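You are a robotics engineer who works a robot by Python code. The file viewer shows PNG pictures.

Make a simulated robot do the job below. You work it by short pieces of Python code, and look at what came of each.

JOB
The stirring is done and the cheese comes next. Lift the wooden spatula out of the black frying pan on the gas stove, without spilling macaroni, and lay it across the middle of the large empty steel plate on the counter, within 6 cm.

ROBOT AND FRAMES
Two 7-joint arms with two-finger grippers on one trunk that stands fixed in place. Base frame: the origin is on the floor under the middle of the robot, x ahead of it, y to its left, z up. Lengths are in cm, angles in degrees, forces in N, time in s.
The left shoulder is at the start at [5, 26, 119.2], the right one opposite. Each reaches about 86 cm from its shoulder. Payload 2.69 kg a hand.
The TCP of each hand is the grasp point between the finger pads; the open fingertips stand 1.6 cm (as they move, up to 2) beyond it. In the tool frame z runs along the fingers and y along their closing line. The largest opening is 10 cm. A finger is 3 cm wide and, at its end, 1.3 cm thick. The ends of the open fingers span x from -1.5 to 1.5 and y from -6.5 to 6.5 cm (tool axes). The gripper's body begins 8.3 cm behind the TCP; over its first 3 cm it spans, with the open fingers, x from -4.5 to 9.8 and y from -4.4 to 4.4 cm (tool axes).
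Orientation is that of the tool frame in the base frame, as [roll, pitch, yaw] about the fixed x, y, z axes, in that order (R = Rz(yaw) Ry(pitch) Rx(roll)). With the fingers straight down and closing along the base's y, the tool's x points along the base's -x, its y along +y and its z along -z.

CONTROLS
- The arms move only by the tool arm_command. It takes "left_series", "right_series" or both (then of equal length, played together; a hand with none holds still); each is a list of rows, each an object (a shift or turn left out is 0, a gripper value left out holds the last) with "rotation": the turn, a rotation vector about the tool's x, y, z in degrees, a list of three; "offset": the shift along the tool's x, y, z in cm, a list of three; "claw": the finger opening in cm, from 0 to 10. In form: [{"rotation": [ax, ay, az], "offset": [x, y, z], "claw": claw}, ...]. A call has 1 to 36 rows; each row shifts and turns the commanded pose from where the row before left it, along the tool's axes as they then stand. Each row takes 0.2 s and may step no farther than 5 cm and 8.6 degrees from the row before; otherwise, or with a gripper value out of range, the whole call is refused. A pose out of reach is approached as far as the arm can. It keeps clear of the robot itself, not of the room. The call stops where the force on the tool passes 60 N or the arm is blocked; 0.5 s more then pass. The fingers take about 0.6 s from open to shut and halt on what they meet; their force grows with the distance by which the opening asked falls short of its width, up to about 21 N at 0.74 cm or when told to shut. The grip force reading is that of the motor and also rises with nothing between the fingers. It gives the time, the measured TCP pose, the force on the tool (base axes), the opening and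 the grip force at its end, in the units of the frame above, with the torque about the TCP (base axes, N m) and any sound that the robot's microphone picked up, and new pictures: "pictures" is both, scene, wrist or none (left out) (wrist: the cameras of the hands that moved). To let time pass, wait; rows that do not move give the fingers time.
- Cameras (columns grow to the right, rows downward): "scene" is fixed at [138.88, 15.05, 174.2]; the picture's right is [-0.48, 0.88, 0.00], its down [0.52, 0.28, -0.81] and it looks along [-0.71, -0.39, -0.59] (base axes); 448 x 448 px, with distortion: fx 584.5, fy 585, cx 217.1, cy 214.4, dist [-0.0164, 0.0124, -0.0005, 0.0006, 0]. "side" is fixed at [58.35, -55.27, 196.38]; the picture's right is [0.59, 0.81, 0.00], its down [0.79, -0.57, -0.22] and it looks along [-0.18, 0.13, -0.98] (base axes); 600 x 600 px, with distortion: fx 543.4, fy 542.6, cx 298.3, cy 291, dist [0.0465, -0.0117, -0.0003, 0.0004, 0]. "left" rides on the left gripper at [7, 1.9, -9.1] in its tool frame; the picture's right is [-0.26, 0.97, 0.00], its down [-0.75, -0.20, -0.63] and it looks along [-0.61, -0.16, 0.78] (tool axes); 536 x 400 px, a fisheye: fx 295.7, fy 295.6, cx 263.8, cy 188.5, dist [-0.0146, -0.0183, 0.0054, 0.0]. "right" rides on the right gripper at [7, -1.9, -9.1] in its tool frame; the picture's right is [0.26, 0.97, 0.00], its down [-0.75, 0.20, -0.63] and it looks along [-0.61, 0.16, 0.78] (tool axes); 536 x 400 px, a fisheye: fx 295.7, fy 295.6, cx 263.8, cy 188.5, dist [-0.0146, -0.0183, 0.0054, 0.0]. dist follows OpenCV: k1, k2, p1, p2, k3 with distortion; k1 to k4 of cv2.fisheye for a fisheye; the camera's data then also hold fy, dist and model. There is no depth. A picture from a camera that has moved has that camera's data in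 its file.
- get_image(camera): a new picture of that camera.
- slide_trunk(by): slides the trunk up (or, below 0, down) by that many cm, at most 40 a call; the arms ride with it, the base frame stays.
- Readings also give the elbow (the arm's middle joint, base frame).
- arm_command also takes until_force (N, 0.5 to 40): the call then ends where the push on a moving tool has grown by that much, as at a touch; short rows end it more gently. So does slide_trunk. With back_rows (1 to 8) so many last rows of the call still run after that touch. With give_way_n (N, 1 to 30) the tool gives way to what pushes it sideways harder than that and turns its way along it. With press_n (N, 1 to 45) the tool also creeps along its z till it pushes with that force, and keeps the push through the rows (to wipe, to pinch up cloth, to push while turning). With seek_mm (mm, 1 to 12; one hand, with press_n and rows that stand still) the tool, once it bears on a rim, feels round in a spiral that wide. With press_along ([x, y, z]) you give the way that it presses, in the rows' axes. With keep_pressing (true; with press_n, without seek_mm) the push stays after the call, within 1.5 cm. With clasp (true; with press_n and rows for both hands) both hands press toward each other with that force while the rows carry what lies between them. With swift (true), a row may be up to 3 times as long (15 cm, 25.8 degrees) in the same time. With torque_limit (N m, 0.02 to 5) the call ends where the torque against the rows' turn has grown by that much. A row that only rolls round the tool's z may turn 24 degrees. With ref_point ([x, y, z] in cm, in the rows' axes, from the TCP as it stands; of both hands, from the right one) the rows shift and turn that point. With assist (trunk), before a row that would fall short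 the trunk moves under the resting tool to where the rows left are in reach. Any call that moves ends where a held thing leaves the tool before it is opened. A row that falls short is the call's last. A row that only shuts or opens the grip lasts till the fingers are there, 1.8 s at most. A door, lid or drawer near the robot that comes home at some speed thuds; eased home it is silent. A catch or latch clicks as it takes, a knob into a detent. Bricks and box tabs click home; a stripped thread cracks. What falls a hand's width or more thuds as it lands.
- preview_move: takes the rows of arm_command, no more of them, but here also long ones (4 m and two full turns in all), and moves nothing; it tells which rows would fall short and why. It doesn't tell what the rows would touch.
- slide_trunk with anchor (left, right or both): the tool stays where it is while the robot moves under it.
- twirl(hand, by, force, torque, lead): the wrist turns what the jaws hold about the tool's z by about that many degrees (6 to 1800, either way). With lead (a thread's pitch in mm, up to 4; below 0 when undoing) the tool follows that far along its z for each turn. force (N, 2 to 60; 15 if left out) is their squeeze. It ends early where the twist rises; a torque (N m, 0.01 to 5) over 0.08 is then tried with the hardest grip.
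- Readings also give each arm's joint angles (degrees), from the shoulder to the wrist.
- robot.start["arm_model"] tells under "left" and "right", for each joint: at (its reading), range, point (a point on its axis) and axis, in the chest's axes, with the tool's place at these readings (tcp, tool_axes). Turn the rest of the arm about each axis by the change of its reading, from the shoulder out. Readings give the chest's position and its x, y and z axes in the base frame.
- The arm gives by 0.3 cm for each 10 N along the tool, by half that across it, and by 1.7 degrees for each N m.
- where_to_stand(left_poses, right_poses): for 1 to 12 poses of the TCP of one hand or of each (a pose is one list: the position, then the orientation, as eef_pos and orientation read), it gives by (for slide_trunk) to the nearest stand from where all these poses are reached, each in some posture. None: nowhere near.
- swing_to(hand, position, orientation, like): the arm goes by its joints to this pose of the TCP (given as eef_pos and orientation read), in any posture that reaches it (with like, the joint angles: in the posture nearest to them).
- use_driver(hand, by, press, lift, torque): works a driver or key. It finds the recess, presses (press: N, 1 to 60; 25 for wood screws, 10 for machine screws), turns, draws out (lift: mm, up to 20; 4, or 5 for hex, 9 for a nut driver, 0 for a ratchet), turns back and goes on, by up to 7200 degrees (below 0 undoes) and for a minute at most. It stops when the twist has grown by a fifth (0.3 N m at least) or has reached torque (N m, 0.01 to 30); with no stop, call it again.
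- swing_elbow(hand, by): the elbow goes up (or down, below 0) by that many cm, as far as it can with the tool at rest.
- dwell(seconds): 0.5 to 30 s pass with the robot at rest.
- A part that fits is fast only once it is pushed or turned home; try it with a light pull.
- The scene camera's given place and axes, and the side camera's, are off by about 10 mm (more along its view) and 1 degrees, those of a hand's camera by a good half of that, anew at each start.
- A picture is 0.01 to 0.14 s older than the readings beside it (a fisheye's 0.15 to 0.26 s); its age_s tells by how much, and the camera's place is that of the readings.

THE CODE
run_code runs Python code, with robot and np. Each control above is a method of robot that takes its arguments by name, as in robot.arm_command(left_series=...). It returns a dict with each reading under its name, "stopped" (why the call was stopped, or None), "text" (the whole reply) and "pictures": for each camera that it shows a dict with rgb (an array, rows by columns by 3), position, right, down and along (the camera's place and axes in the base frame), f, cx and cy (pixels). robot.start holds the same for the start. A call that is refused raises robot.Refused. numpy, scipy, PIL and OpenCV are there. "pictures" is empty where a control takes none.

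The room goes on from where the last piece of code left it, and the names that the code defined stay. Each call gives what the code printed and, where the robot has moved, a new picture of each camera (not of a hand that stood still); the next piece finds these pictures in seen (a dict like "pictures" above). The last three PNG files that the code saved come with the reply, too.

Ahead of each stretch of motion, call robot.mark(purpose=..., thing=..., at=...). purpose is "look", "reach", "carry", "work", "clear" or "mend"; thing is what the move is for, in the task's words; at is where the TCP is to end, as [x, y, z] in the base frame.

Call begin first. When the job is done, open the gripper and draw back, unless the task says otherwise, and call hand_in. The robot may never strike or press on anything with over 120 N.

Request:
begin()

```text
The code runs in /workdir/runs/start0.
time: 0.0
left_eef_pos: [44.49, -0.48, 121.91]
left_orientation: [180.0, 0.0, 180.0]
left_ft_force: [0.5, -0.2, -0.4]
left_moment: [-0.02, -0.03, -0.05]
left_width: 10.01
left_finger_force: 0.0
left_joint angles: [117.0, 8.5, -85.2, 78.4, -64.9, 103.1, -105.9]
left_elbow: [34.2, 28.98, 134.46]
right_eef_pos: [28.63, -39.76, 122.08]
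right_orientation: [-179.9, 0.1, 179.9]
right_ft_force: [-0.2, 0.3, 0.1]
right_moment: [-0.03, -0.03, 0.03]
right_width: 9.99
right_finger_force: 0.1
right_joint angles: [20.5, 119.8, 9.2, 120.1, -49.4, 100.3, -149.1]
right_elbow: [0.99, -54.36, 135.67]
trunk travel left (down, up): [-25.0, 7.3]
chest position: [-0.02, 0.06, 119.13]
chest axes: [[1.0, 0.0, 0.0], [0.0, 1.0, 0.0], [0.0, 0.0, 1.0]]
at 0 s; pictures: scene, right, left, side
```

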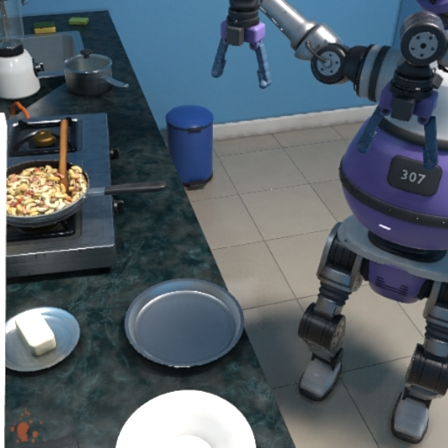

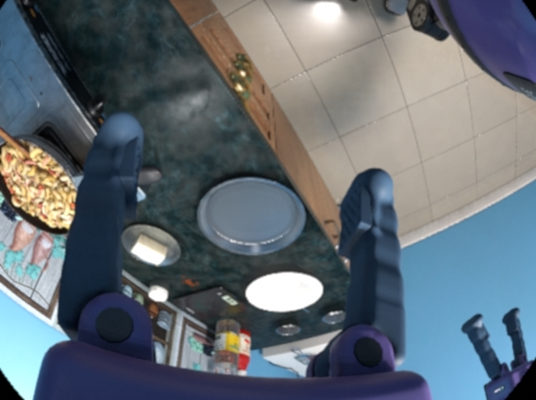

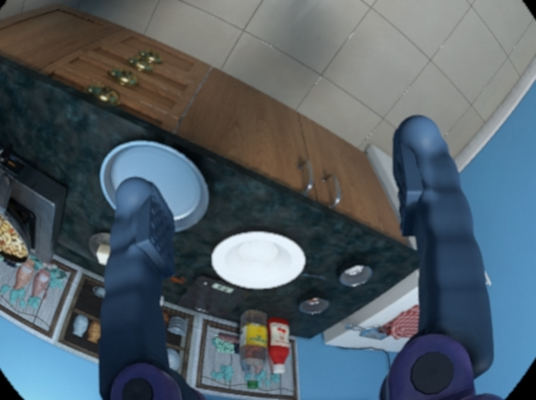

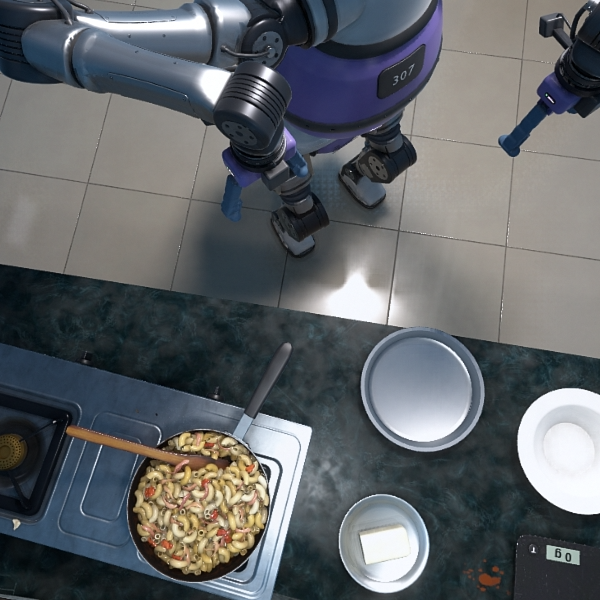

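```python
import cv2, json
from PIL import Image
S=robot.start
print(S.keys())
for k,p in S['pictures'].items():
    print(k,{a:(b if a!='rgb' else b.shape) for a,b in p.items()})
print(S['arm_model'])
def crop(p,box,sc,name):
    im=Image.fromarray(p['rgb']).crop(box)
    im=im.resize((im.width*sc,im.height*sc),Image.BICUBIC); im.save(name)
P=S['pictures']
crop(P['side'],(40,380,320,600),4,'a.png')
crop(P['scene'],(0,100,180,280),6,'b.png')
crop(P['right'],(0,80,180,280),5,'c.png')
```

```text
dict_keys(['stopped', 'text', 'time', 'left_eef_pos', 'left_orientation', 'left_ft_force', 'left_moment', 'left_width', 'left_finger_force', 'left_joint angles', 'left_elbow', 'right_eef_pos', 'right_orientation', 'right_ft_force', 'right_moment', 'right_width', 'right_finger_force', 'right_joint angles', 'right_elbow', 'trunk travel left (down, up)', 'chest position', 'chest axes', 'pictures', 'arm_model'])
scene {'position': array([138.88,  15.05, 174.2 ]), 'right': array([-0.4793,  0.8777,  0.    ]), 'down': array([ 0.5174,  0.2826, -0.8077]), 'along': array([-0.7089, -0.3871, -0.5896]), 'f': 584.5, 'cx': 217.1, 'cy': 214.4, 'fy': 585.0, 'dist': array([-0.0164,  0.0124, -0.0005,  0.0006,  0.    ]), 'model': 'radial', 'age_s': 0.102, 'rgb': (448, 448, 3)}
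right {'position': array([ 21.68, -41.59, 130.97]), 'right': array([-0.257 ,  0.9664,  0.0024]), 'down': array([0.7506, 0.198 , 0.6303]), 'along': array([ 0.6087,  0.1637, -0.7764]), 'f': 295.7, 'cx': 263.8, 'cy': 188.5, 'fy': 295.6, 'dist': array([-0.0146, -0.0183,  0.0054,  0.    ]), 'model': 'fisheye', 'age_s': 0.223, 'rgb': (400, 536, 3)}
left {'position': array([ 37.51,   1.35, 130.97]), 'right': array([ 2.585e-01,  9.661e-01, -6.000e-04]), 'down': array([ 0.7511, -0.2005,  0.6289]), 'along': array([ 0.6074, -0.163 , -0.7774]), 'f': 295.7, 'cx': 263.8, 'cy': 188.5, 'fy': 295.6, 'dist': array([-0.0146, -0.0183,  0.0054,  0.    ]), 'model': 'fisheye', 'age_s': 0.194, 'rgb': (400, 536, 3)}
side {'position': array([ 58.35, -55.27, 196.38]), 'right': array([0.5869, 0.8097, 0.    ]), 'down': array([ 0.7896, -0.5723, -0.2214]), 'along': array([-0.1793,  0.13  , -0.9752]), 'f': 543.4, 'cx': 298.3, 'cy': 291.0, 'fy': 542.6, 'dist': array([ 0.0465, -0.0117, -0.0003,  0.0004,  0.    ]), 'model': 'radial', 'age_s': 0.112, 'rgb': (600, 600, 3)}
{'left': {'at': [116.99, 8.46, -85.23, 78.45, -64.94, 103.14, -105.91], 'range': [[-66.0, 170.0], [-23.0, 147.0], [-147.0, 147.0], [2.0, 144.0], [-164.0, 164.0], [-115.0, 115.0], [-172.0, 172.0]], 'point': [[5.0, 19.14, 0.0], [5.0, 26.0, 0.0], [13.73, 27.46, 4.44], [34.27, 28.88, 15.09], [38.7, 19.98, 18.25], [44.52, -0.4, 23.2], [44.52, -0.4, 17.7]], 'axis': [[0.0, -1.0, 0.0], [-0.4538, 0.0, 0.8911], [-0.8814, -0.1471, -0.4489], [0.4631, -0.0822, -0.8825], [-0.2675, 0.9363, -0.2276], [0.9616, 0.2745, -0.0009], [0.0008, 0.0006, 1.0]], 'slides': [False, False, False, False, False, False, False], 'tcp': [44.51, -0.41, 2.7], 'tool_axes': [[-1.0, -0.0003, 0.0008], [-0.0003, 1.0, -0.0006], [-0.0008, -0.0006, -1.0]]}, 'right': {'at': [20.52, 119.76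, 9.22, 120.09, -49.37, 100.25, -149.13], 'range': [[-66.0, 170.0], [-23.0, 147.0], [-147.0, 147.0], [2.0, 144.0], [-164.0, 164.0], [-115.0, 115.0], [-172.0, 172.0]], 'point': [[5.0, -19.14, 0.0], [5.0, -26.0, 0.0], [3.28, -34.59, 4.6], [1.01, -54.49, 16.29], [10.24, -50.75, 19.41], [28.62, -39.78, 23.31], [28.63, -39.78, 17.81]], 'axis': [[0.0, -1.0, 0.0], [-0.9365, 0.0, -0.3506], [-0.174, -0.8682, 0.4648], [-0.4505, 0.4899, 0.7464], [0.8449, 0.504, 0.1792], [-0.5123, 0.8588, -0.0004], [0.0012, 0.0003, -1.0]], 'slides': [False, False, False, False, False, False, False], 'tcp': [28.65, -39.78, 2.81], 'tool_axes': [[-1.0, 0.001, -0.0012], [0.001, 1.0, 0.0003], [0.0012, 0.0003, -1.0]]}}
at 0 s; pictures: a.png, b.png, c.png
```

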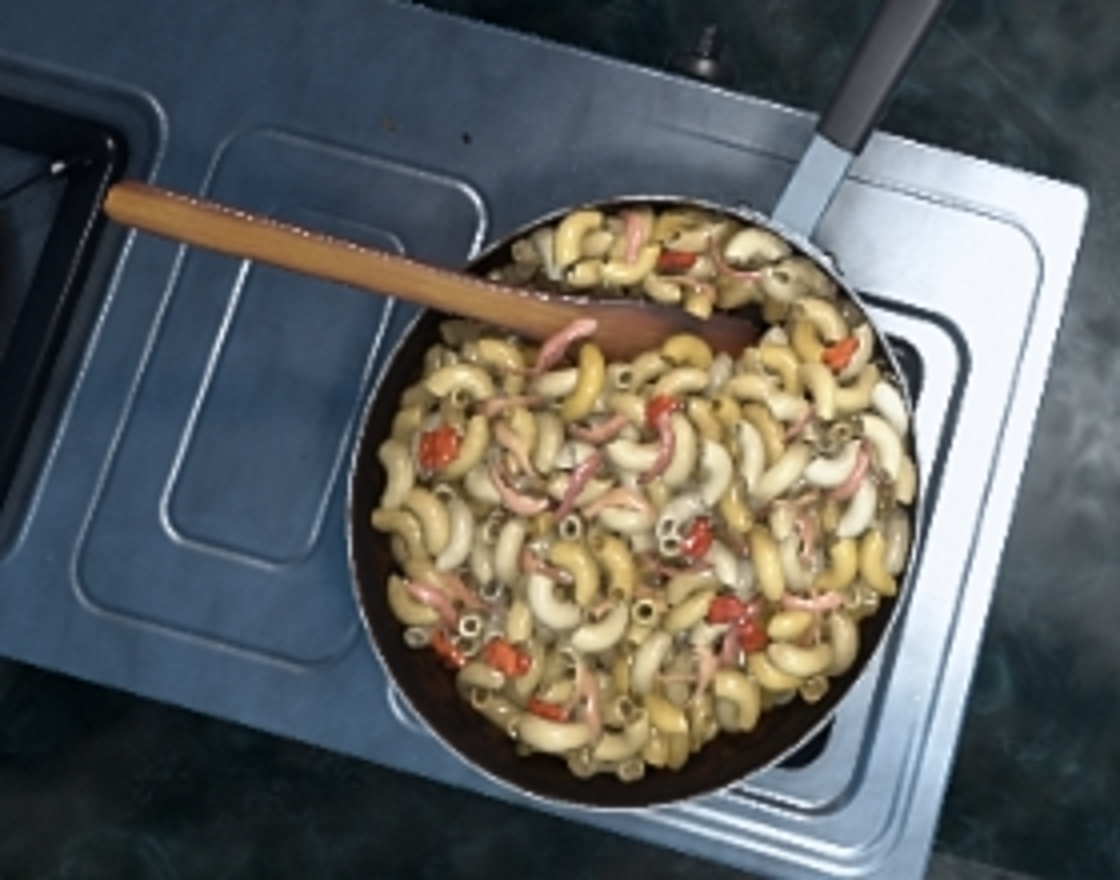

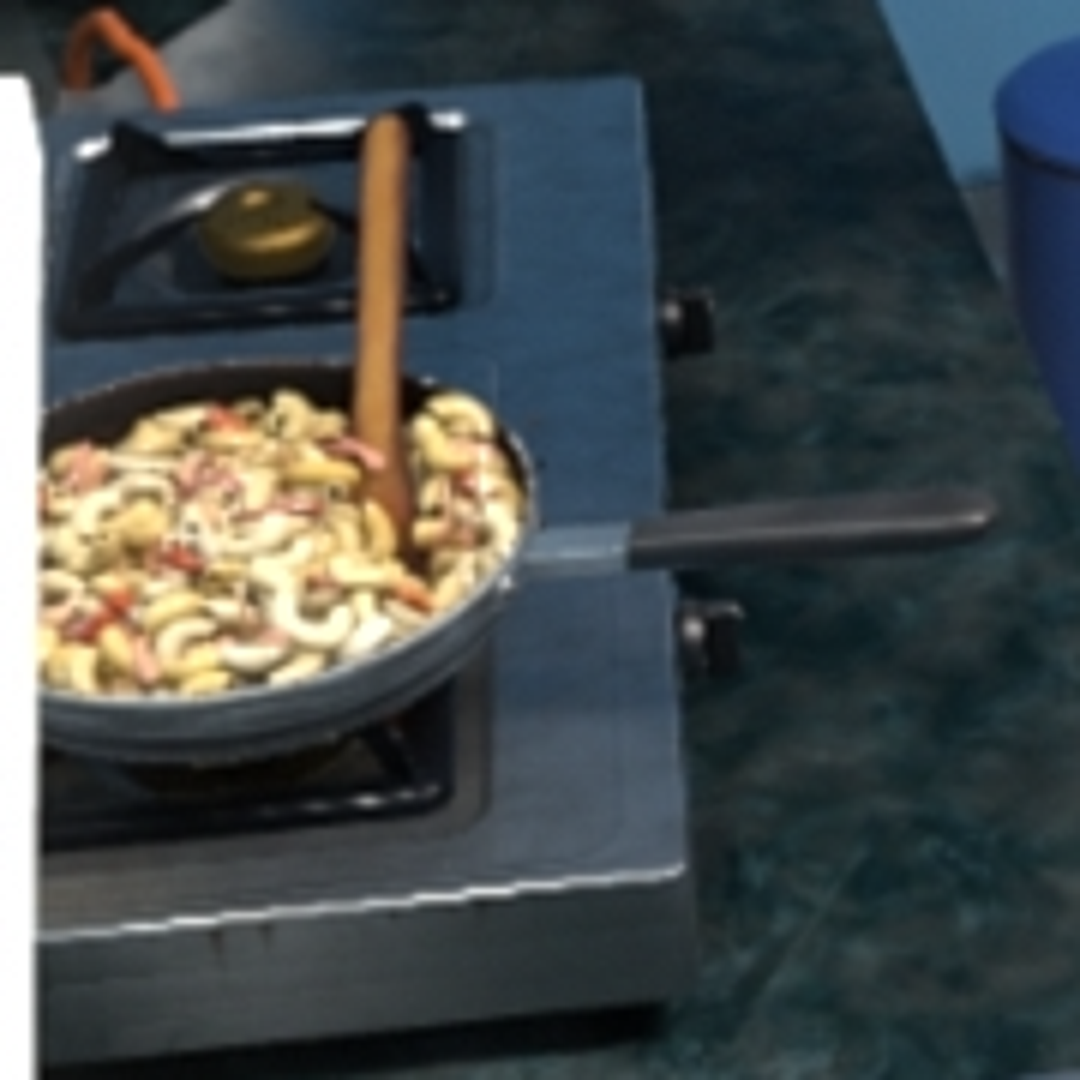

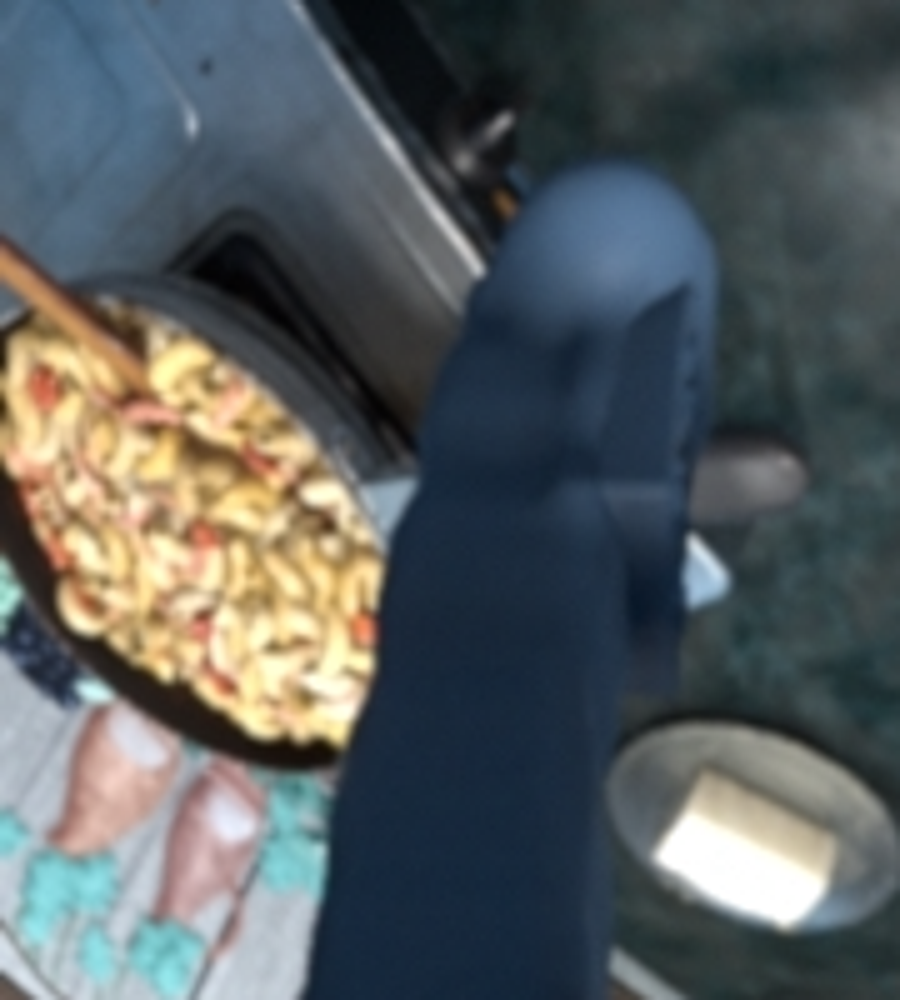

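```python
from scipy.spatial.transform import Rotation as Rot
from scipy.optimize import least_squares
def KK(p): return np.array([[p['f'],0,p['cx']],[0,p['fy'],p['cy']],[0,0,1.]])
def RR(p): return np.array([p['right'],p['down'],p['along']])
def ray(p,uv):
    a=np.array(uv,float).reshape(1,1,2)
    if p['model']=='fisheye': n=cv2.fisheye.undistortPoints(a,KK(p),np.array(p['dist'],float))
    else: n=cv2.undistortPoints(a,KK(p),np.array(p['dist'],float))
    d=RR(p).T@np.array([n[0,0,0],n[0,0,1],1]); return d/np.linalg.norm(d)
def proj(p,X):
    X=np.atleast_2d(np.array(X,float)); c=(X-p['position'])@RR(p).T
    if p['model']=='fisheye': o,_=cv2.fisheye.projectPoints(c.reshape(-1,1,3),np.zeros(3),np.zeros(3),KK(p),np.array(p['dist'],float))
    else: o,_=cv2.projectPoints(c.reshape(-1,1,3),np.zeros(3),np.zeros(3),KK(p),np.array(p['dist'],float))
    return o.reshape(-1,2)
def tri(*obs):
    A=np.zeros((3,3));b=np.zeros(3)
    for p,uv in obs:
        d=ray(p,uv);M=np.eye(3)-np.outer(d,d);A+=M;b+=M@p['position']
    X=np.linalg.solve(A,b)
    return X.round(2),[round(float(np.linalg.norm(np.cross(X-p['position'],ray(p,uv)))),2) for p,uv in obs]
def onz(p,uv,z):
    d=ray(p,uv);return p['position']+d*(z-p['position'][2])/d[2]
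sd=lambda u,v:(40+(u+.5)/4-.5,380+(v+.5)/4-.5)
sc=lambda u,v:((u+.5)/6-.5,100+(v+.5)/6-.5)
rt=lambda u,v:((u+.5)/5-.5,80+(v+.5)/5-.5)
print('tip',tri((P['side'],sd(108,200)),(P['scene'],sc(385,118))))
print('pink',tri((P['side'],sd(590,325)),(P['scene'],sc(378,462)),(P['right'],rt(180,415))))
print('pan handle end',tri((P['side'],(288,344)),(P['scene'],sc(995,510)),(P['right'],rt(805,475))))
print('pan handle joint',tri((P['side'],sd(838,143)),(P['scene'],sc(630,542))))
print('stove corner',tri((P['side'],sd(1086,190)),(P['scene'],sc(683,872)),(P['right'],rt(730,590))))
print('tomato',tri((P['side'],sd(840,352)),(P['scene'],sc(412,595))))
print('plate',tri((P['side'],(422,389)),(P['scene'],(184,322)),(P['right'],(251,215))))
crop(P['side'],(340,310,520,470),5,'a.png')
crop(P['scene'],(110,265,260,385),6,'b.png')
crop(P['right'],(180,160,330,270),6,'c.png')
```

```text
tip (array([ 37.69, -86.54, 104.5 ]), [0.65, 0.65])
pink (array([ 52.72, -74.78,  97.96]), [0.85, 0.77, 0.85])
pan handle end (array([ 46.87, -49.19, 100.76]), [0.75, 0.59, 0.27])
pan handle joint (array([ 53.14, -61.91,  99.27]), [0.48, 0.48])
stove corner (array([ 61.06, -54.36,  91.21]), [0.64, 0.47, 0.3])
tomato (array([ 60.24, -66.68,  99.55]), [0.52, 0.52])
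plate (array([ 67.88, -32.05,  83.67]), [1.12, 0.73, 0.79])
at 0 s; pictures: a.png, b.png, c.png
```

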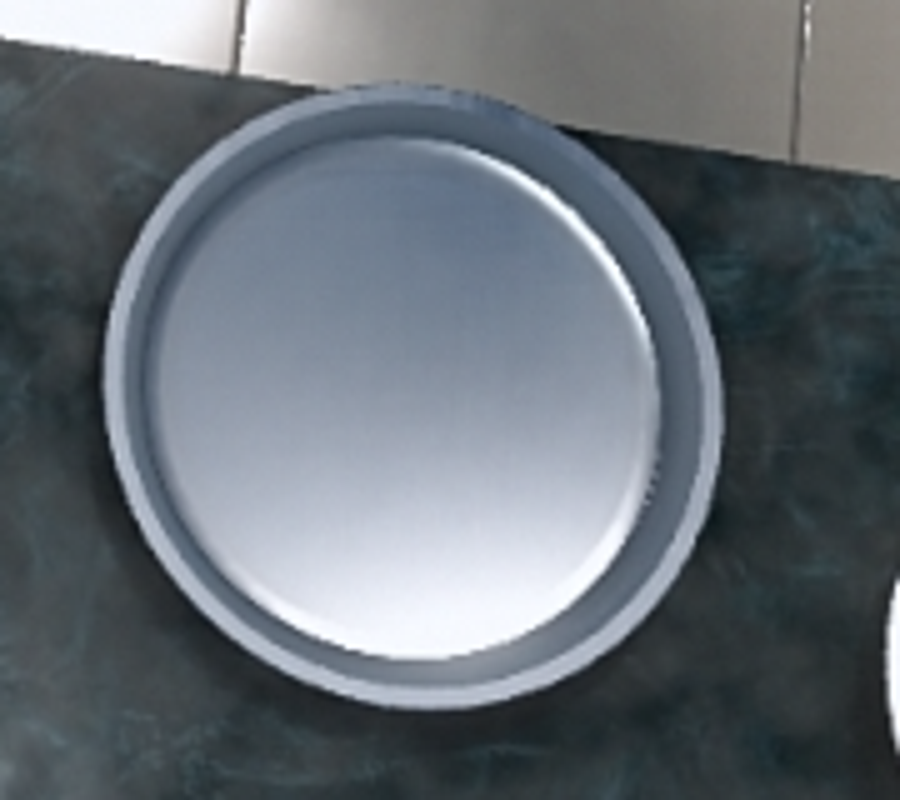

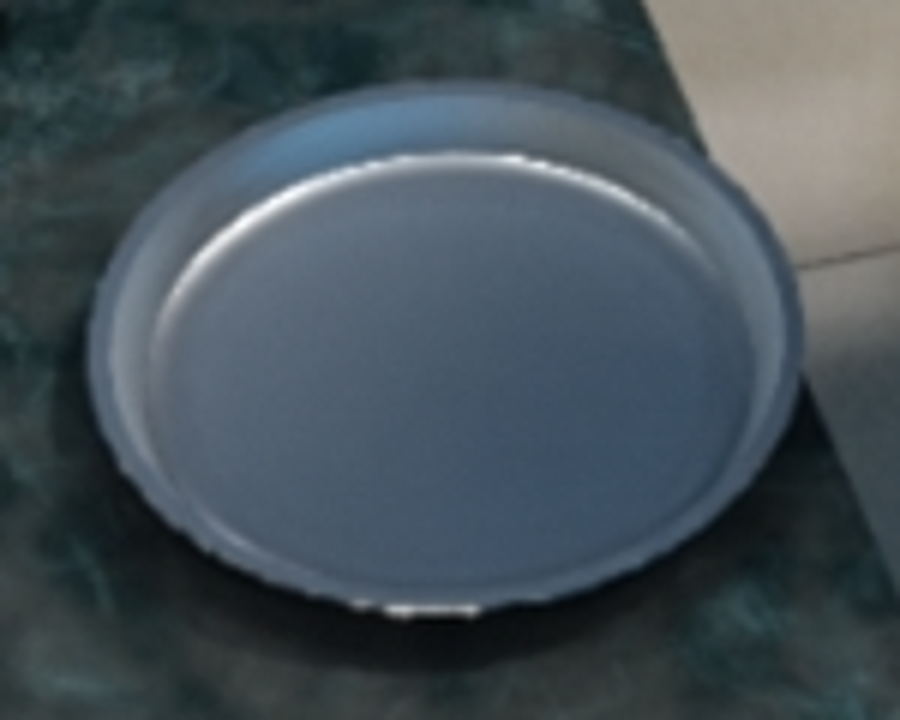

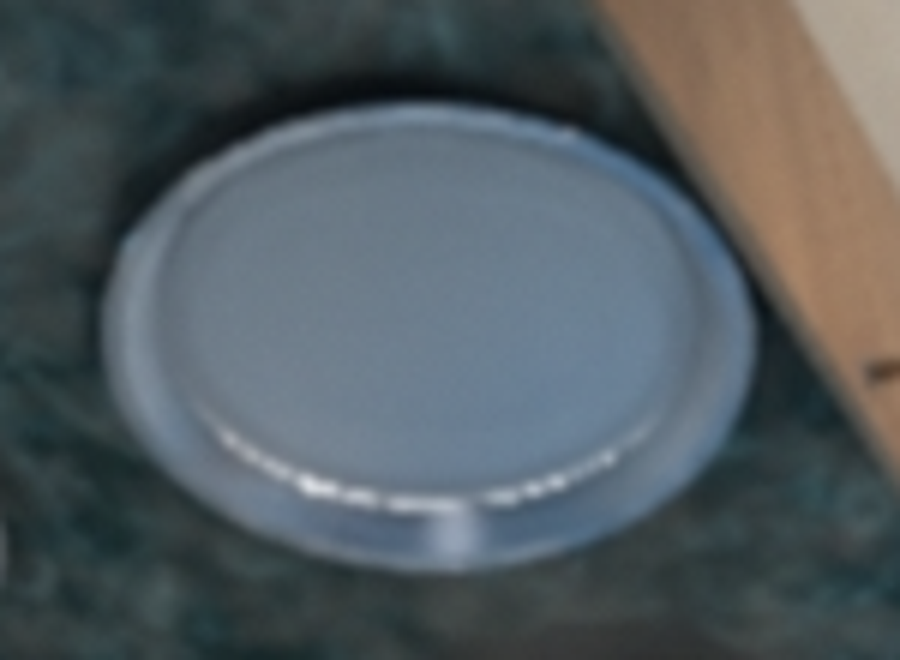

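```python
def pose(r,h='right'):
    return np.array(r[h+'_eef_pos'],float),Rot.from_euler('xyz',r[h+'_orientation'],degrees=True).as_matrix()
def grid(p,box,sc_,name,pts=None,step=10):
    im=Image.fromarray(p['rgb']).crop(box); im=np.array(im.resize((im.width*sc_,im.height*sc_),Image.BICUBIC))
    if pts is not None:
        for u,v in proj(p,pts):
            cv2.circle(im,(int(round((u-box[0]+.5)*sc_-.5)),int(round((v-box[1]+.5)*sc_-.5))),3,(255,0,0),-1)
    Image.fromarray(im).save(name)
tips=[]
for h in('left','right'):
    t,R=pose(S,h)
    for s in(-1,1): tips.append(t+R@np.array([0,s*5.65,1.6]))
grid(P['scene'],(190,0,448,190),4,'a.png',tips)
grid(P['side'],(200,80,600,260),3,'b.png',tips)
grid(P['left'],(0,40,400,400),3,'c.png',tips)
print(proj(P['scene'],tips),proj(P['side'],tips))
```

```text
[[362.76186607 152.59957121]
 [425.35446004 168.18990067]
 [216.14554092  79.44109108]
 [261.03425661  89.45267239]] [[507.51606764 144.32109364]
 [564.72627424 103.93101302]
 [234.39926702 207.98998953]
 [296.29252621 166.70757992]]
at 0 s; pictures: a.png, b.png, c.png
```

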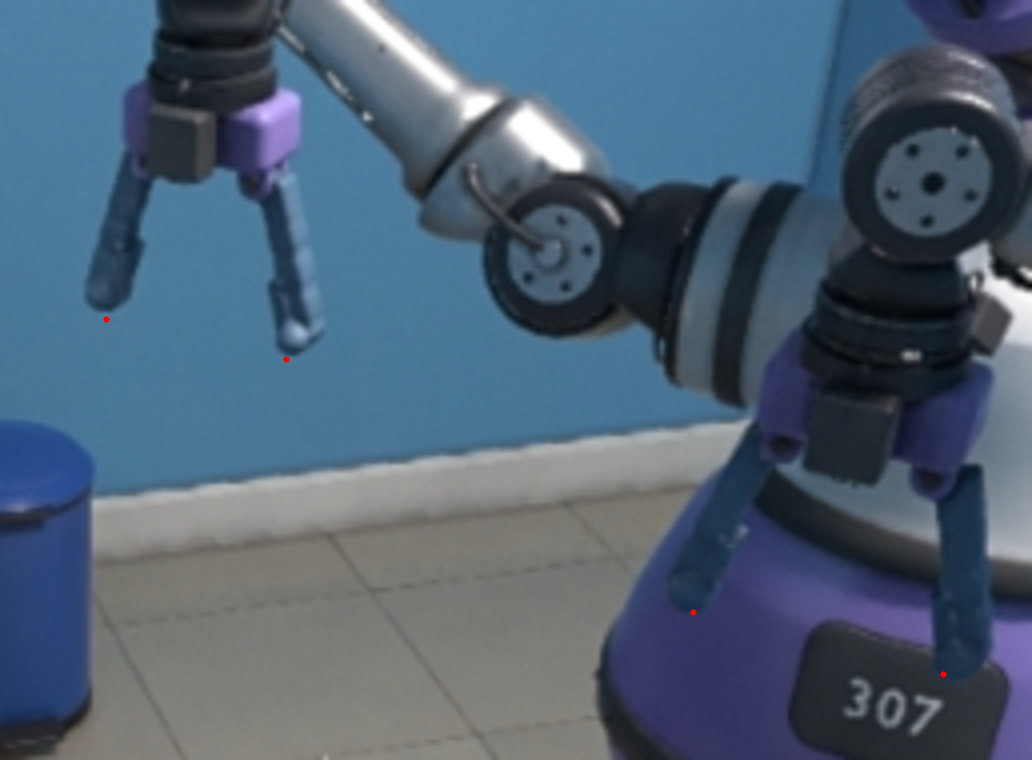

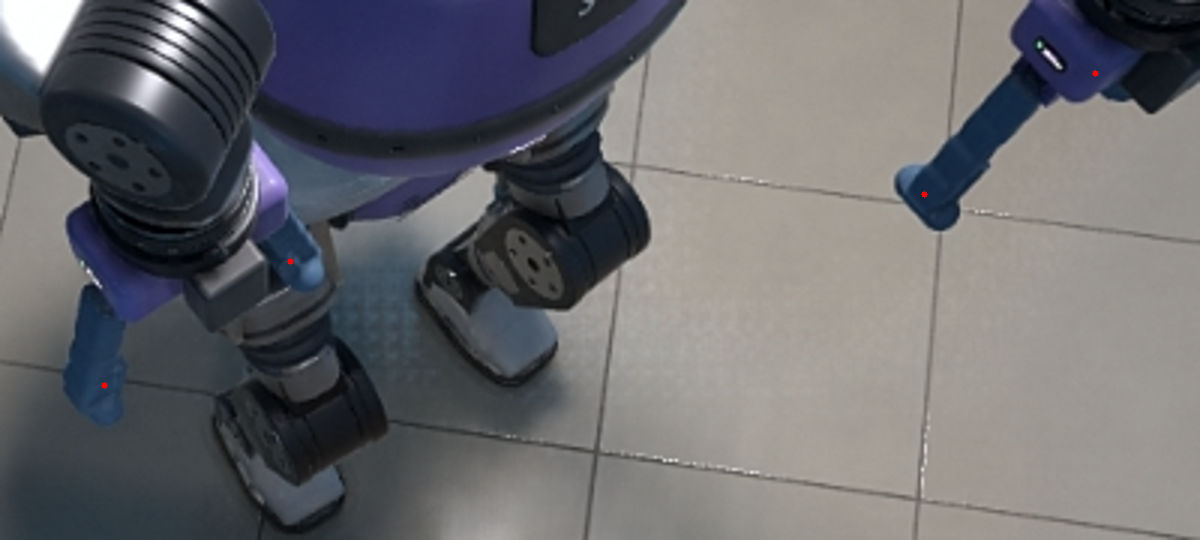

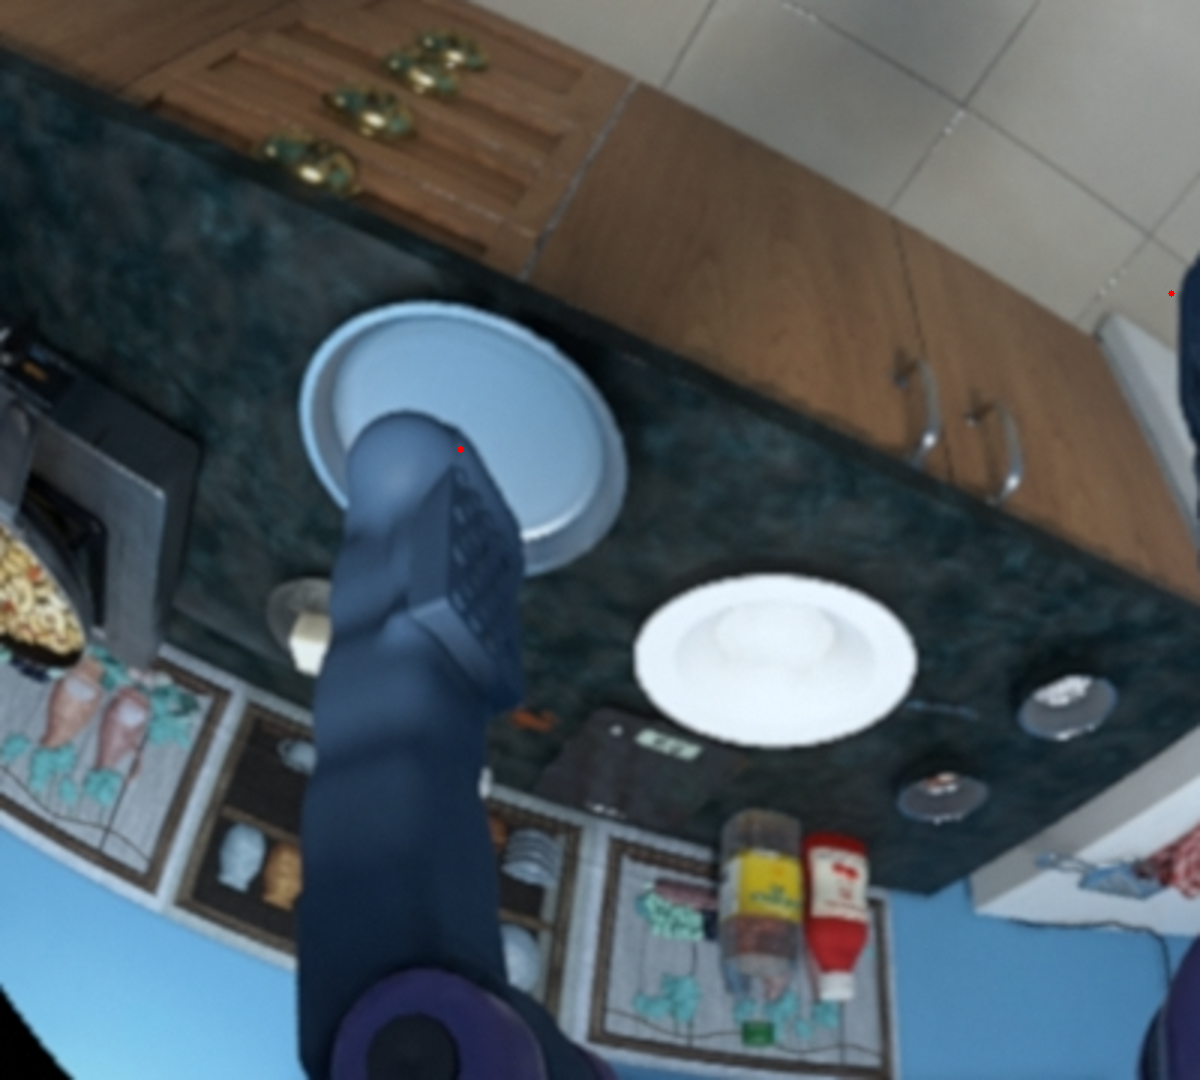

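```python
def cv(box,s): return lambda u,v:(box[0]+(u+.5)/s-.5,box[1]+(v+.5)/s-.5)
def adj(p,d):
    q=dict(p);R=Rot.from_rotvec(np.radians(d[3:])).as_matrix()@RR(p)
    q['right'],q['down'],q['along']=R; q['position']=p['position']+RR(p).T@d[:3]; return q
a=cv((340,310),5);b=cv((110,265),6);c=cv((180,160),6);l=cv((0,40),3);sa=cv((190,0),4);sb=cv((200,80),3)
circ={'plate':{'side':[a(*x) for x in[(104,380),(400,82),(724,415),(425,711),(185,180),(642,205),(637,630),(195,612)]],
 'scene':[b(*x) for x in[(87,345),(460,79),(805,345),(430,614),(200,165),(705,155),(700,520),(200,545)]],
 'right':[c(*x) for x in[(102,320),(420,100),(757,330),(440,574),(200,165),(650,168),(660,500),(210,497)]],
 'left':[l(*x) for x in[(300,405),(425,301),(627,470),(540,572),(550,345),(335,327),(330,490),(600,538)]]},
 'pan':{'side':[sd(*x) for x in[(349,500),(640,196),(917,480),(625,809),(440,290),(845,285),(850,700),(420,715)]],
 'scene':[sc(*x) for x in[(270,361),(535,500),(170,708),(100,393),(480,400),(470,615),(330,685)]]}}
feat={'tip':[('side',sd(108,200)),('scene',sc(385,118))],
'pink':[('side',sd(590,325)),('scene',sc(378,462)),('right',rt(180,415))],
'hend':[('side',(288,344)),('scene',sc(995,510)),('right',rt(805,475))],
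'hj':[('side',sd(838,143)),('scene',sc(630,542))],
'corner':[('side',sd(1086,190)),('scene',sc(683,872)),('right',rt(730,590)),('left',l(163,493))],
'tom':[('side',sd(840,352)),('scene',sc(412,595))],
'speck':[('side',sd(466,137)),('right',rt(206,66))],
'knob':[('side',sd(710,32)),('right',rt(510,118)),('scene',sc(742,612))],
'bowl':[('side',(578,451)),('right',(284,291.5)),('left',l(776,658))],
'stain':[('side',(489,579)),('scene',(23,428)),('right',(190,282)),('left',l(530,718))],
}
known=[]
for (h,s),obs in {('left',-1):[('scene',sa(690,590)),('side',sb(927,198))],('left',1):[('scene',sa(964,656))],('right',-1):[('scene',sa(106,289)),('side',sb(95,392))],('right',1):[('scene',sa(300,330))]}.items():
    t,R=pose(S,h)
    for cn,uv in obs: known.append((cn,t+R@np.array([0,s*6.2,0.6]),uv))
cams=['scene','side','right','left'];sig={'scene':[.7,.7,1.2,.6,.6,.6],'side':[.7,.7,1.2,.6,.6,.6],'right':[.35]*6,'left':[.35]*6}
x0=np.concatenate([np.zeros(24),[67.9,-32,84,13],[60,-75,99,13]]+[tri(*[(P[cn],uv) for cn,uv in o])[0] for o in feat.values()])
def res(x):
    C={cn:adj(P[cn],x[6*i:6*i+6]) for i,cn in enumerate(cams)}
    r=[x[6*i:6*i+6]/sig[cn] for i,cn in enumerate(cams)]
    for j,(k,o) in enumerate(circ.items()):
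        cx,cy,z,rad=x[24+4*j:28+4*j]
        for cn,pts in o.items():
            r.append([(np.hypot(*(onz(C[cn],uv,z)[:2]-[cx,cy]))-rad)/.2 for uv in pts])
    for j,(k,o) in enumerate(feat.items()):
        for cn,uv in o: r.append((proj(C[cn],x[32+3*j:35+3*j])[0]-uv)/(2 if k in('bowl','stain','hend','knob') else 1))
    for cn,X,uv in known: r.append((proj(C[cn],X)[0]-uv)/1.5)
    return np.concatenate(r)
sol=least_squares(res,x0,loss='soft_l1');x=sol.x
np.set_printoptions(precision=2,suppress=True,linewidth=150)
print(x[:24].reshape(4,6));print(x[24:32].reshape(2,4))
for j,k in enumerate(feat):print(k,x[32+3*j:35+3*j])
print(res(x))
D={cn:x[6*i:6*i+6] for i,cn in enumerate(cams)}
C={cn:adj(P[cn],D[cn]) for cn in cams}
```

```text
[[-0.12 -0.71 -0.51  0.63  0.07  0.46]
 [ 0.03 -0.06  0.41 -0.32  0.09 -0.05]
 [ 0.27  0.03 -1.21  0.07 -0.15 -0.06]
 [-0.11 -0.1   0.27 -0.18 -0.01  0.09]]
[[ 67.92 -31.69  84.57  12.45]
 [ 59.48 -77.05  97.73  12.12]]
tip [ 37.13 -87.27 102.67]
pink [ 52.71 -75.09  97.28]
hend [ 46.9  -49.21 100.29]
hj [ 52.8  -62.11  97.89]
corner [ 61.06 -54.38  90.57]
tom [ 59.99 -66.95  98.1 ]
speck [ 41.91 -76.41  91.07]
knob [ 44.06 -64.61  87.99]
bowl [ 94.58 -15.28  85.35]
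stain [102.75 -43.7   82.53]
[-0.17 -1.01 -0.42  1.06  0.12  0.77  0.04 -0.08  0.34 -0.53  0.15 -0.08  0.76  0.09 -3.45  0.21 -0.42 -0.18 -0.31 -0.29  0.78 -0.51 -0.01  0.27
 -0.57  0.51 -0.03 -0.36 -1.24 -0.71  0.06  0.23 -0.1   0.13  0.22  0.24 -1.23 -0.03 -0.91 -0.44  0.56  0.67 -0.1   2.05  0.24 -0.15 -1.25 -1.2
  0.13  0.06  0.67  0.99 -0.13  0.91  0.12  0.43 -0.15 -0.4  -1.4  -0.21 -0.42 -0.85  0.53 -0.33  0.36 -0.48 -0.23  0.32  1.18  1.52  1.5   0.
 -0.01 -0.02  0.    0.13  0.05  0.36  0.34 -0.56  0.03  0.4  -0.06 -0.26 -0.2  -0.07 -0.21 -0.09  0.4   0.6  -0.06  0.34  0.51  0.08 -0.76  0.35
 -1.5   0.12  0.53 -0.05  0.25  0.37 -0.02  0.25  0.05 -0.23 -0.17  0.23 -0.54 -0.45  0.01 -0.28  0.37 -0.25  0.02  0.04 -0.16  0.31  0.37 -0.57
  0.09  0.48  0.33 -0.28  0.44  0.14  0.49 -0.03 -0.85 -0.02  0.03  0.11 -0.06  0.19 -0.19 -0.34  0.21  0.75  0.59]
at 0 s; pictures: none, as the robot has not moved
```

```python
def avg(cn,n=8):
    L=[robot.get_image(camera=cn)['pictures'][cn] for i in range(n)]
    p=dict(L[0]);p['rgb']=np.mean([q['rgb'] for q in L],0).round().astype(np.uint8);return p
A={cn:adj(avg(cn),D[cn]) for cn in('side','scene','right')}
grid(A['side'],(55,410,255,500),7,'a.png')
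grid(A['scene'],(30,110,110,210),10,'b.png')
grid(A['right'],(0,115,80,195),12,'c.png')
T=np.array([37.13,-87.27,102.67])
for z in(93,94,95,96):print(onz(C['side'],sd(765,330),z),onz(C['scene'],sc(420,570),z))
```

```text
[ 57.28 -69.72  93.  ] [ 53.28 -73.33  93.  ]
[ 57.29 -69.58  94.  ] [ 54.33 -72.25  94.  ]
[ 57.3  -69.44  95.  ] [ 55.37 -71.18  95.  ]
[ 57.31 -69.3   96.  ] [ 56.41 -70.1   96.  ]
at 0 s; pictures: a.png, b.png, c.png
```

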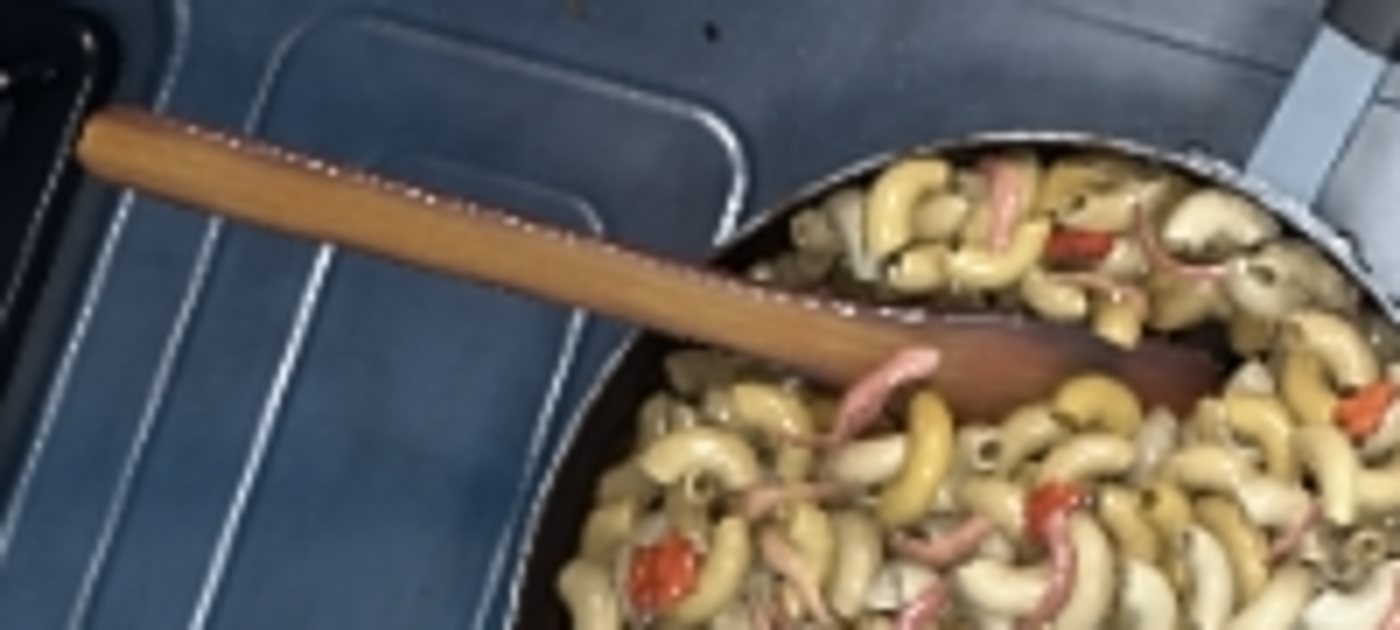

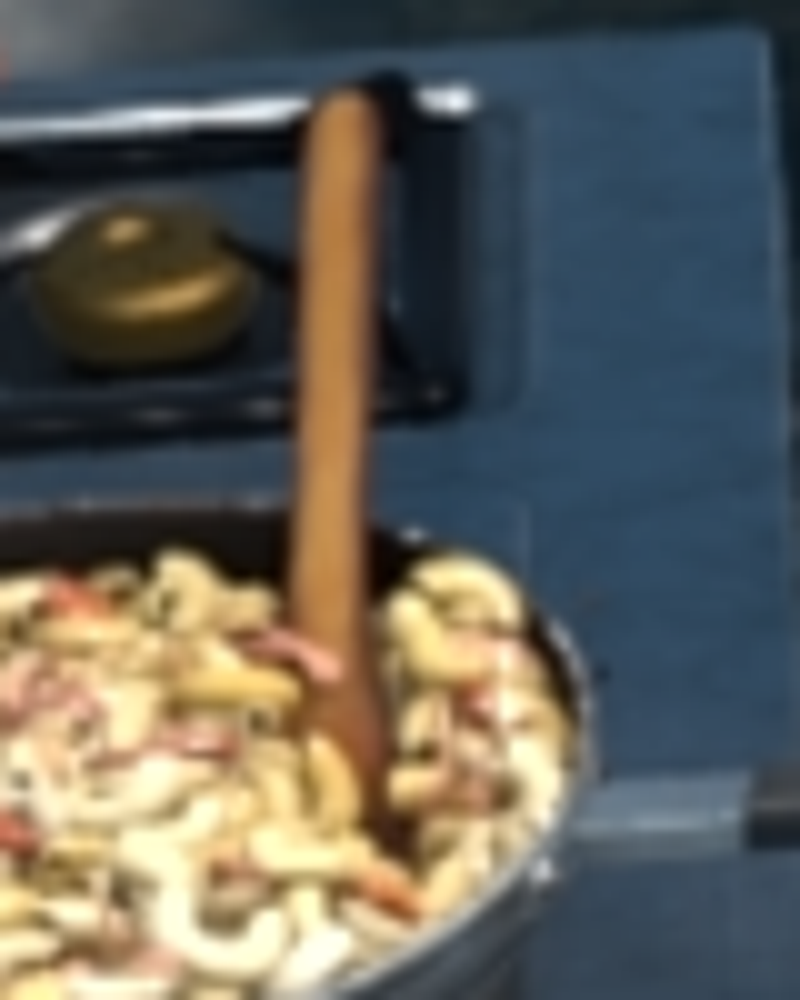

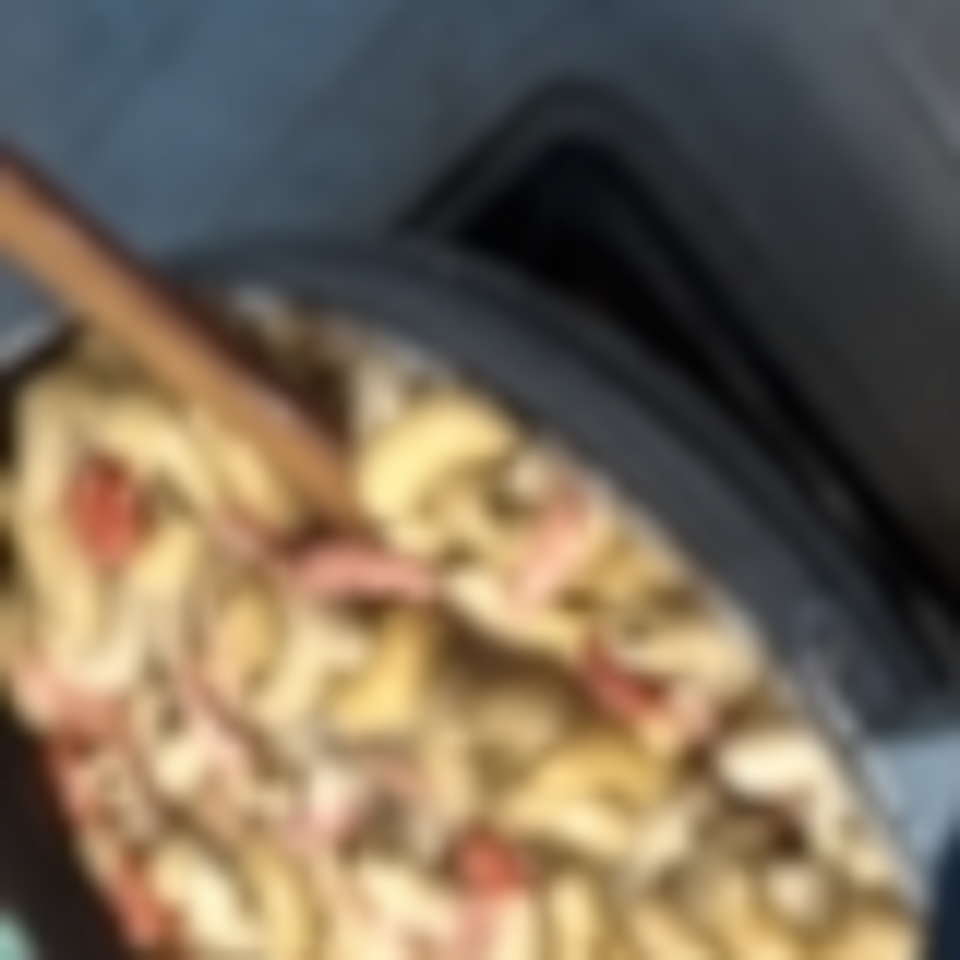

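```python
a=cv((55,410),7);b=cv((30,110),10);c=cv((0,115),12)
edges={'side':([a(180,122),a(700,265)],[a(165,203),a(680,342)]),
'scene':([b(302,180),b(292,540)],[b(380,180),b(368,540)]),
'right':([c(0,140),c(300,405)],[c(0,237),c(255,465)])}
N={}
for cn,(e1,e2) in edges.items():
    p=A[cn];n=[]
    for e in(e1,e2):
        m=np.cross(ray(p,e[0]),ray(p,e[1]));n.append(m/np.linalg.norm(m))
    N[cn]=n
def line(x): return np.array([x[0],x[1],103.]),np.array([np.cos(np.radians(x[3]))*np.cos(np.radians(x[2])),np.cos(np.radians(x[3]))*np.sin(np.radians(x[2])),-np.sin(np.radians(x[3]))])
def r2(x):
    o,d=line(x);r=[]
    for cn,n in N.items():
        m=(n[0]+n[1])/2
        for s in ((3,15) if cn!='right' else (13,18)): r.append(m@(o+s*d-A[cn]['position']))
    return r
s2=least_squares(r2,[37,-87,38,18]);print(s2.x,s2.fun)
o,d=line(s2.x);h=np.cross([0,0,1],d);h/=np.linalg.norm(h);up=np.cross(d,h)
for cn,n in N.items():
    X=o+13*d;v=A[cn]['position']-X
    print(cn,'width',abs((n[0]-n[1])@v),'view angle',np.degrees(np.arctan2(v@h,v@up)))
print(o,d,h,up)
for s in range(0,32,2):print(s,o+s*d,np.hypot(*((o+s*d)[:2]-[59.48,-77.05])).round(1),proj(A['side'],o+s*d)[0])
```

```text
[ 35.62 -88.41  37.2   15.94] [ 0.  0. -0. -0.  0. -0.]
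side width 1.8179395765964903 view angle 7.303001672365772
scene width 1.8809233539098944 view angle 10.31760070581608
right width 1.051392831240624 view angle 54.99732832184958
[ 35.62 -88.41 103.  ] [ 0.77  0.58 -0.27] [-0.6  0.8  0. ] [0.22 0.17 0.96]
0 [ 35.62 -88.41 103.  ] 26.4 [ 55.01 426.21]
2 [ 37.15 -87.24 102.45] 24.5 [ 67.39 429.55]
4 [ 38.68 -86.08 101.9 ] 22.7 [ 79.63 432.85]
6 [ 40.21 -84.92 101.35] 20.8 [ 91.74 436.13]
8 [ 41.74 -83.76 100.8 ] 19.0 [103.72 439.39]
10 [ 43.28 -82.59 100.25] 17.1 [115.58 442.61]
12 [ 44.81 -81.43  99.7 ] 15.3 [127.32 445.81]
14 [ 46.34 -80.27  99.15] 13.5 [138.94 448.99]
16 [ 47.87 -79.1   98.61] 11.8 [150.45 452.14]
18 [ 49.4  -77.94  98.06] 10.1 [161.84 455.27]
20 [ 50.94 -76.78  97.51] 8.5 [173.13 458.37]
22 [ 52.47 -75.62  96.96] 7.2 [184.31 461.46]
24 [ 54.   -74.45  96.41] 6.1 [195.38 464.52]
26 [ 55.53 -73.29  95.86] 5.5 [206.36 467.56]
28 [ 57.06 -72.13  95.31] 5.5 [217.23 470.58]
30 [ 58.59 -70.97  94.76] 6.1 [228.01 473.59]
at 0 s; pictures: none, as the robot has not moved
```

```python
from scipy.spatial.transform import Slerp
from scipy.interpolate import CubicSpline, PchipInterpolator
def frame(yaw,slope,roll):
    y_,s_,r_=np.radians([yaw,slope,roll])
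    d=np.array([np.cos(s_)*np.cos(y_),np.cos(s_)*np.sin(y_),-np.sin(s_)]);h=np.array([-np.sin(y_),np.cos(y_),0]);u=np.cross(d,h)
    return np.column_stack([-d,np.cos(r_)*h-np.sin(r_)*u,-(np.cos(r_)*u+np.sin(r_)*h)])
def eul(R): return Rot.from_matrix(R).as_euler('xyz',degrees=True)
def torows(p0,R0,poses,claws=None):
    rows=[]
    for i,(p,R) in enumerate(poses):
        r={'offset':[float(v) for v in R0.T@(p-p0)],'rotation':[float(v) for v in np.degrees(Rot.from_matrix(R0.T@R).as_rotvec())]}
        if claws is not None:r['claw']=float(claws[i])
        rows.append(r);p0,R0=p,R
    return rows
def path(way,n,ease=True):
    ps=np.array([w[0] for w in way]);Rs=Rot.from_matrix([w[1] for w in way])
    rv=(Rs[0].inv()*Rs).as_rotvec()
    L=np.r_[0,np.cumsum(np.maximum(np.linalg.norm(np.diff(ps,axis=0),axis=1),np.degrees(np.linalg.norm(np.diff(rv,axis=0),axis=1))*.5))]
    t=np.linspace(0,1,n+1)[1:]
    if ease:t=.35*t+.65*(1-np.cos(np.pi*t))/2
    f=PchipInterpolator(L,np.c_[ps,rv])(t*L[-1])
    return [(v[:3],(Rs[0]*Rot.from_rotvec(v[3:])).as_matrix()) for v in f]
M=S['arm_model']['right']
def fk(q,chest=S['chest position']):
    R=np.eye(3);t=np.zeros(3);pts=[]
    for i in range(7):
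        pt=np.array(M['point'][i]);pts.append(R@pt+t+chest)
        Ri=Rot.from_rotvec(np.array(M['axis'][i])*np.radians(q[i]-M['at'][i])).as_matrix()
        t=t+R@(pt-Ri@pt);R=R@Ri
    return R@np.array(M['tcp'])+t+chest,R@np.array(M['tool_axes']).T,pts
def follow(q,poses):
    out=[];lo,hi=np.array(M['range']).T
    for p,R in poses:
        f=lambda x:np.r_[fk(x)[0]-p,30*Rot.from_matrix(fk(x)[1].T@R).as_rotvec(),.003*(x-q)]
        s=least_squares(f,np.clip(q,lo+.01,hi-.01),bounds=(lo,hi));q=s.x;out.append((q,np.linalg.norm(s.fun[:6]),fk(q)[2][3]))
    return out
p0,R0=pose(S)
G=o+11.5*d
for roll in(10,14,18,22):
    Rg=frame(37.2,16,roll);pre=G-9*Rg[:,2]
    W=path([(p0,R0),(pre,Rg)],14)+[(G,Rg),(G+[0,0,10],Rg),(np.array([64,-36,100.]),frame(47,5,30)),(np.array([64,-36,85.]),frame(47,0,30))]
    print(roll,robot.preview_move(right_series=torows(p0,R0,W))['text'])
    for q,e,el in follow(np.array(S['right_joint angles']),W)[-5:]:print(q.round(),round(e,2),el)
```

```text
10 right hand would fall short: row 5, 6, 7, 8, 9, 10, 11, 12, 13, 14, 15, 16, 17, 18 (row 5: joint 6, 7 at its end (1 is at the shoulder); short by 0.4 cm and 0.0 degrees; another posture of the arm reaches the last pose; with assist the robot looks for a place from which the rows are in reach)
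[ -36.  147.  -42.   93. -102.    7. -172.] 18.79 [ 22.05 -45.04 140.03]
[ -66.  142.  -46.   42. -164.  -58.  -94.] 2.46 [ 28.59 -47.27 128.12]
[ -66.  138.  -50.   21. -164.  -78.  -93.] 0.79 [ 27.07 -49.05 127.55]
[ -63.  147.   43.   86. -100.   65. -172.] 2.83 [ 31.05 -42.78 130.52]
[ -66.  147.   27.   89. -104.   40. -163.] 6.23 [ 31.43 -43.16 128.95]
14 right hand would fall short: row 6, 7, 8, 9, 10, 11, 12, 13, 14, 15, 16, 17, 18 (row 6: joint 6, 7 at its end (1 is at the shoulder); short by 4.1 cm and 5.0 degrees; another posture of the arm reaches the last pose; with assist the robot looks for a place from which the rows are in reach)
[ -35.  147.  -42.   93. -102.    8. -172.] 16.75 [ 21.77 -45.03 140.27]
[ -66.  143.  -46.   44. -164.  -54.  -94.] 1.47 [ 28.82 -46.97 128.22]
[ -64.  140.  -51.   27. -164.  -72.  -93.] 0.0 [ 27.48 -48.13 128.84]
[ -63.  147.   43.   86. -100.   65. -172.] 2.83 [ 31.05 -42.78 130.52]
[ -66.  147.   27.   89. -104.   40. -163.] 6.23 [ 31.43 -43.16 128.95]
18 right hand would fall short: row 6, 7, 8, 9, 10, 11, 12, 13, 14, 15, 16, 17, 18 (row 6: joint 6, 7 at its end (1 is at the shoulder); short by 3.9 cm and 5.0 degrees; another posture of the arm reaches the last pose; with assist the robot looks for a place from which the rows are in reach)
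[ -35.  147.  -41.   94. -103.   10. -172.] 14.71 [ 21.49 -45.02 140.49]
[ -66.  144.  -46.   46. -164.  -49.  -94.] 0.54 [ 29.08 -46.62 128.33]
[ -59.  145.  -53.   38. -164.  -62.  -95.] 0.0 [ 27.93 -46.35 131.37]
[ -63.  147.   43.   86. -100.   65. -172.] 2.83 [ 31.05 -42.78 130.52]
[ -66.  147.   27.   89. -104.   40. -163.] 6.23 [ 31.43 -43.16 128.95]
22 right hand would fall short: row 6, 7, 8, 9, 10, 11, 12, 13, 14, 15, 16, 17, 18 (row 6: joint 6, 7 at its end (1 is at the shoulder); short by 3.7 cm and 4.0 degrees; another posture of the arm reaches the last pose; with assist the robot looks for a place from which the rows are in reach)
[ -34.  147.  -41.   94. -103.   11. -172.] 12.66 [ 21.23 -45.01 140.7 ]
[ -66.  146.  -48.   50. -160.  -44.  -96.] 0.01 [ 29.69 -45.72 128.67]
[ -56.  147.  -53.   45. -164.  -55.  -96.] 0.17 [ 27.99 -45.26 132.93]
[ -63.  147.   43.   86. -100.   65. -172.] 2.83 [ 31.05 -42.78 130.52]
[ -66.  147.   27.   89. -104.   40. -163.] 6.23 [ 31.43 -43.16 128.95]
at 0 s; pictures: scene, side
```

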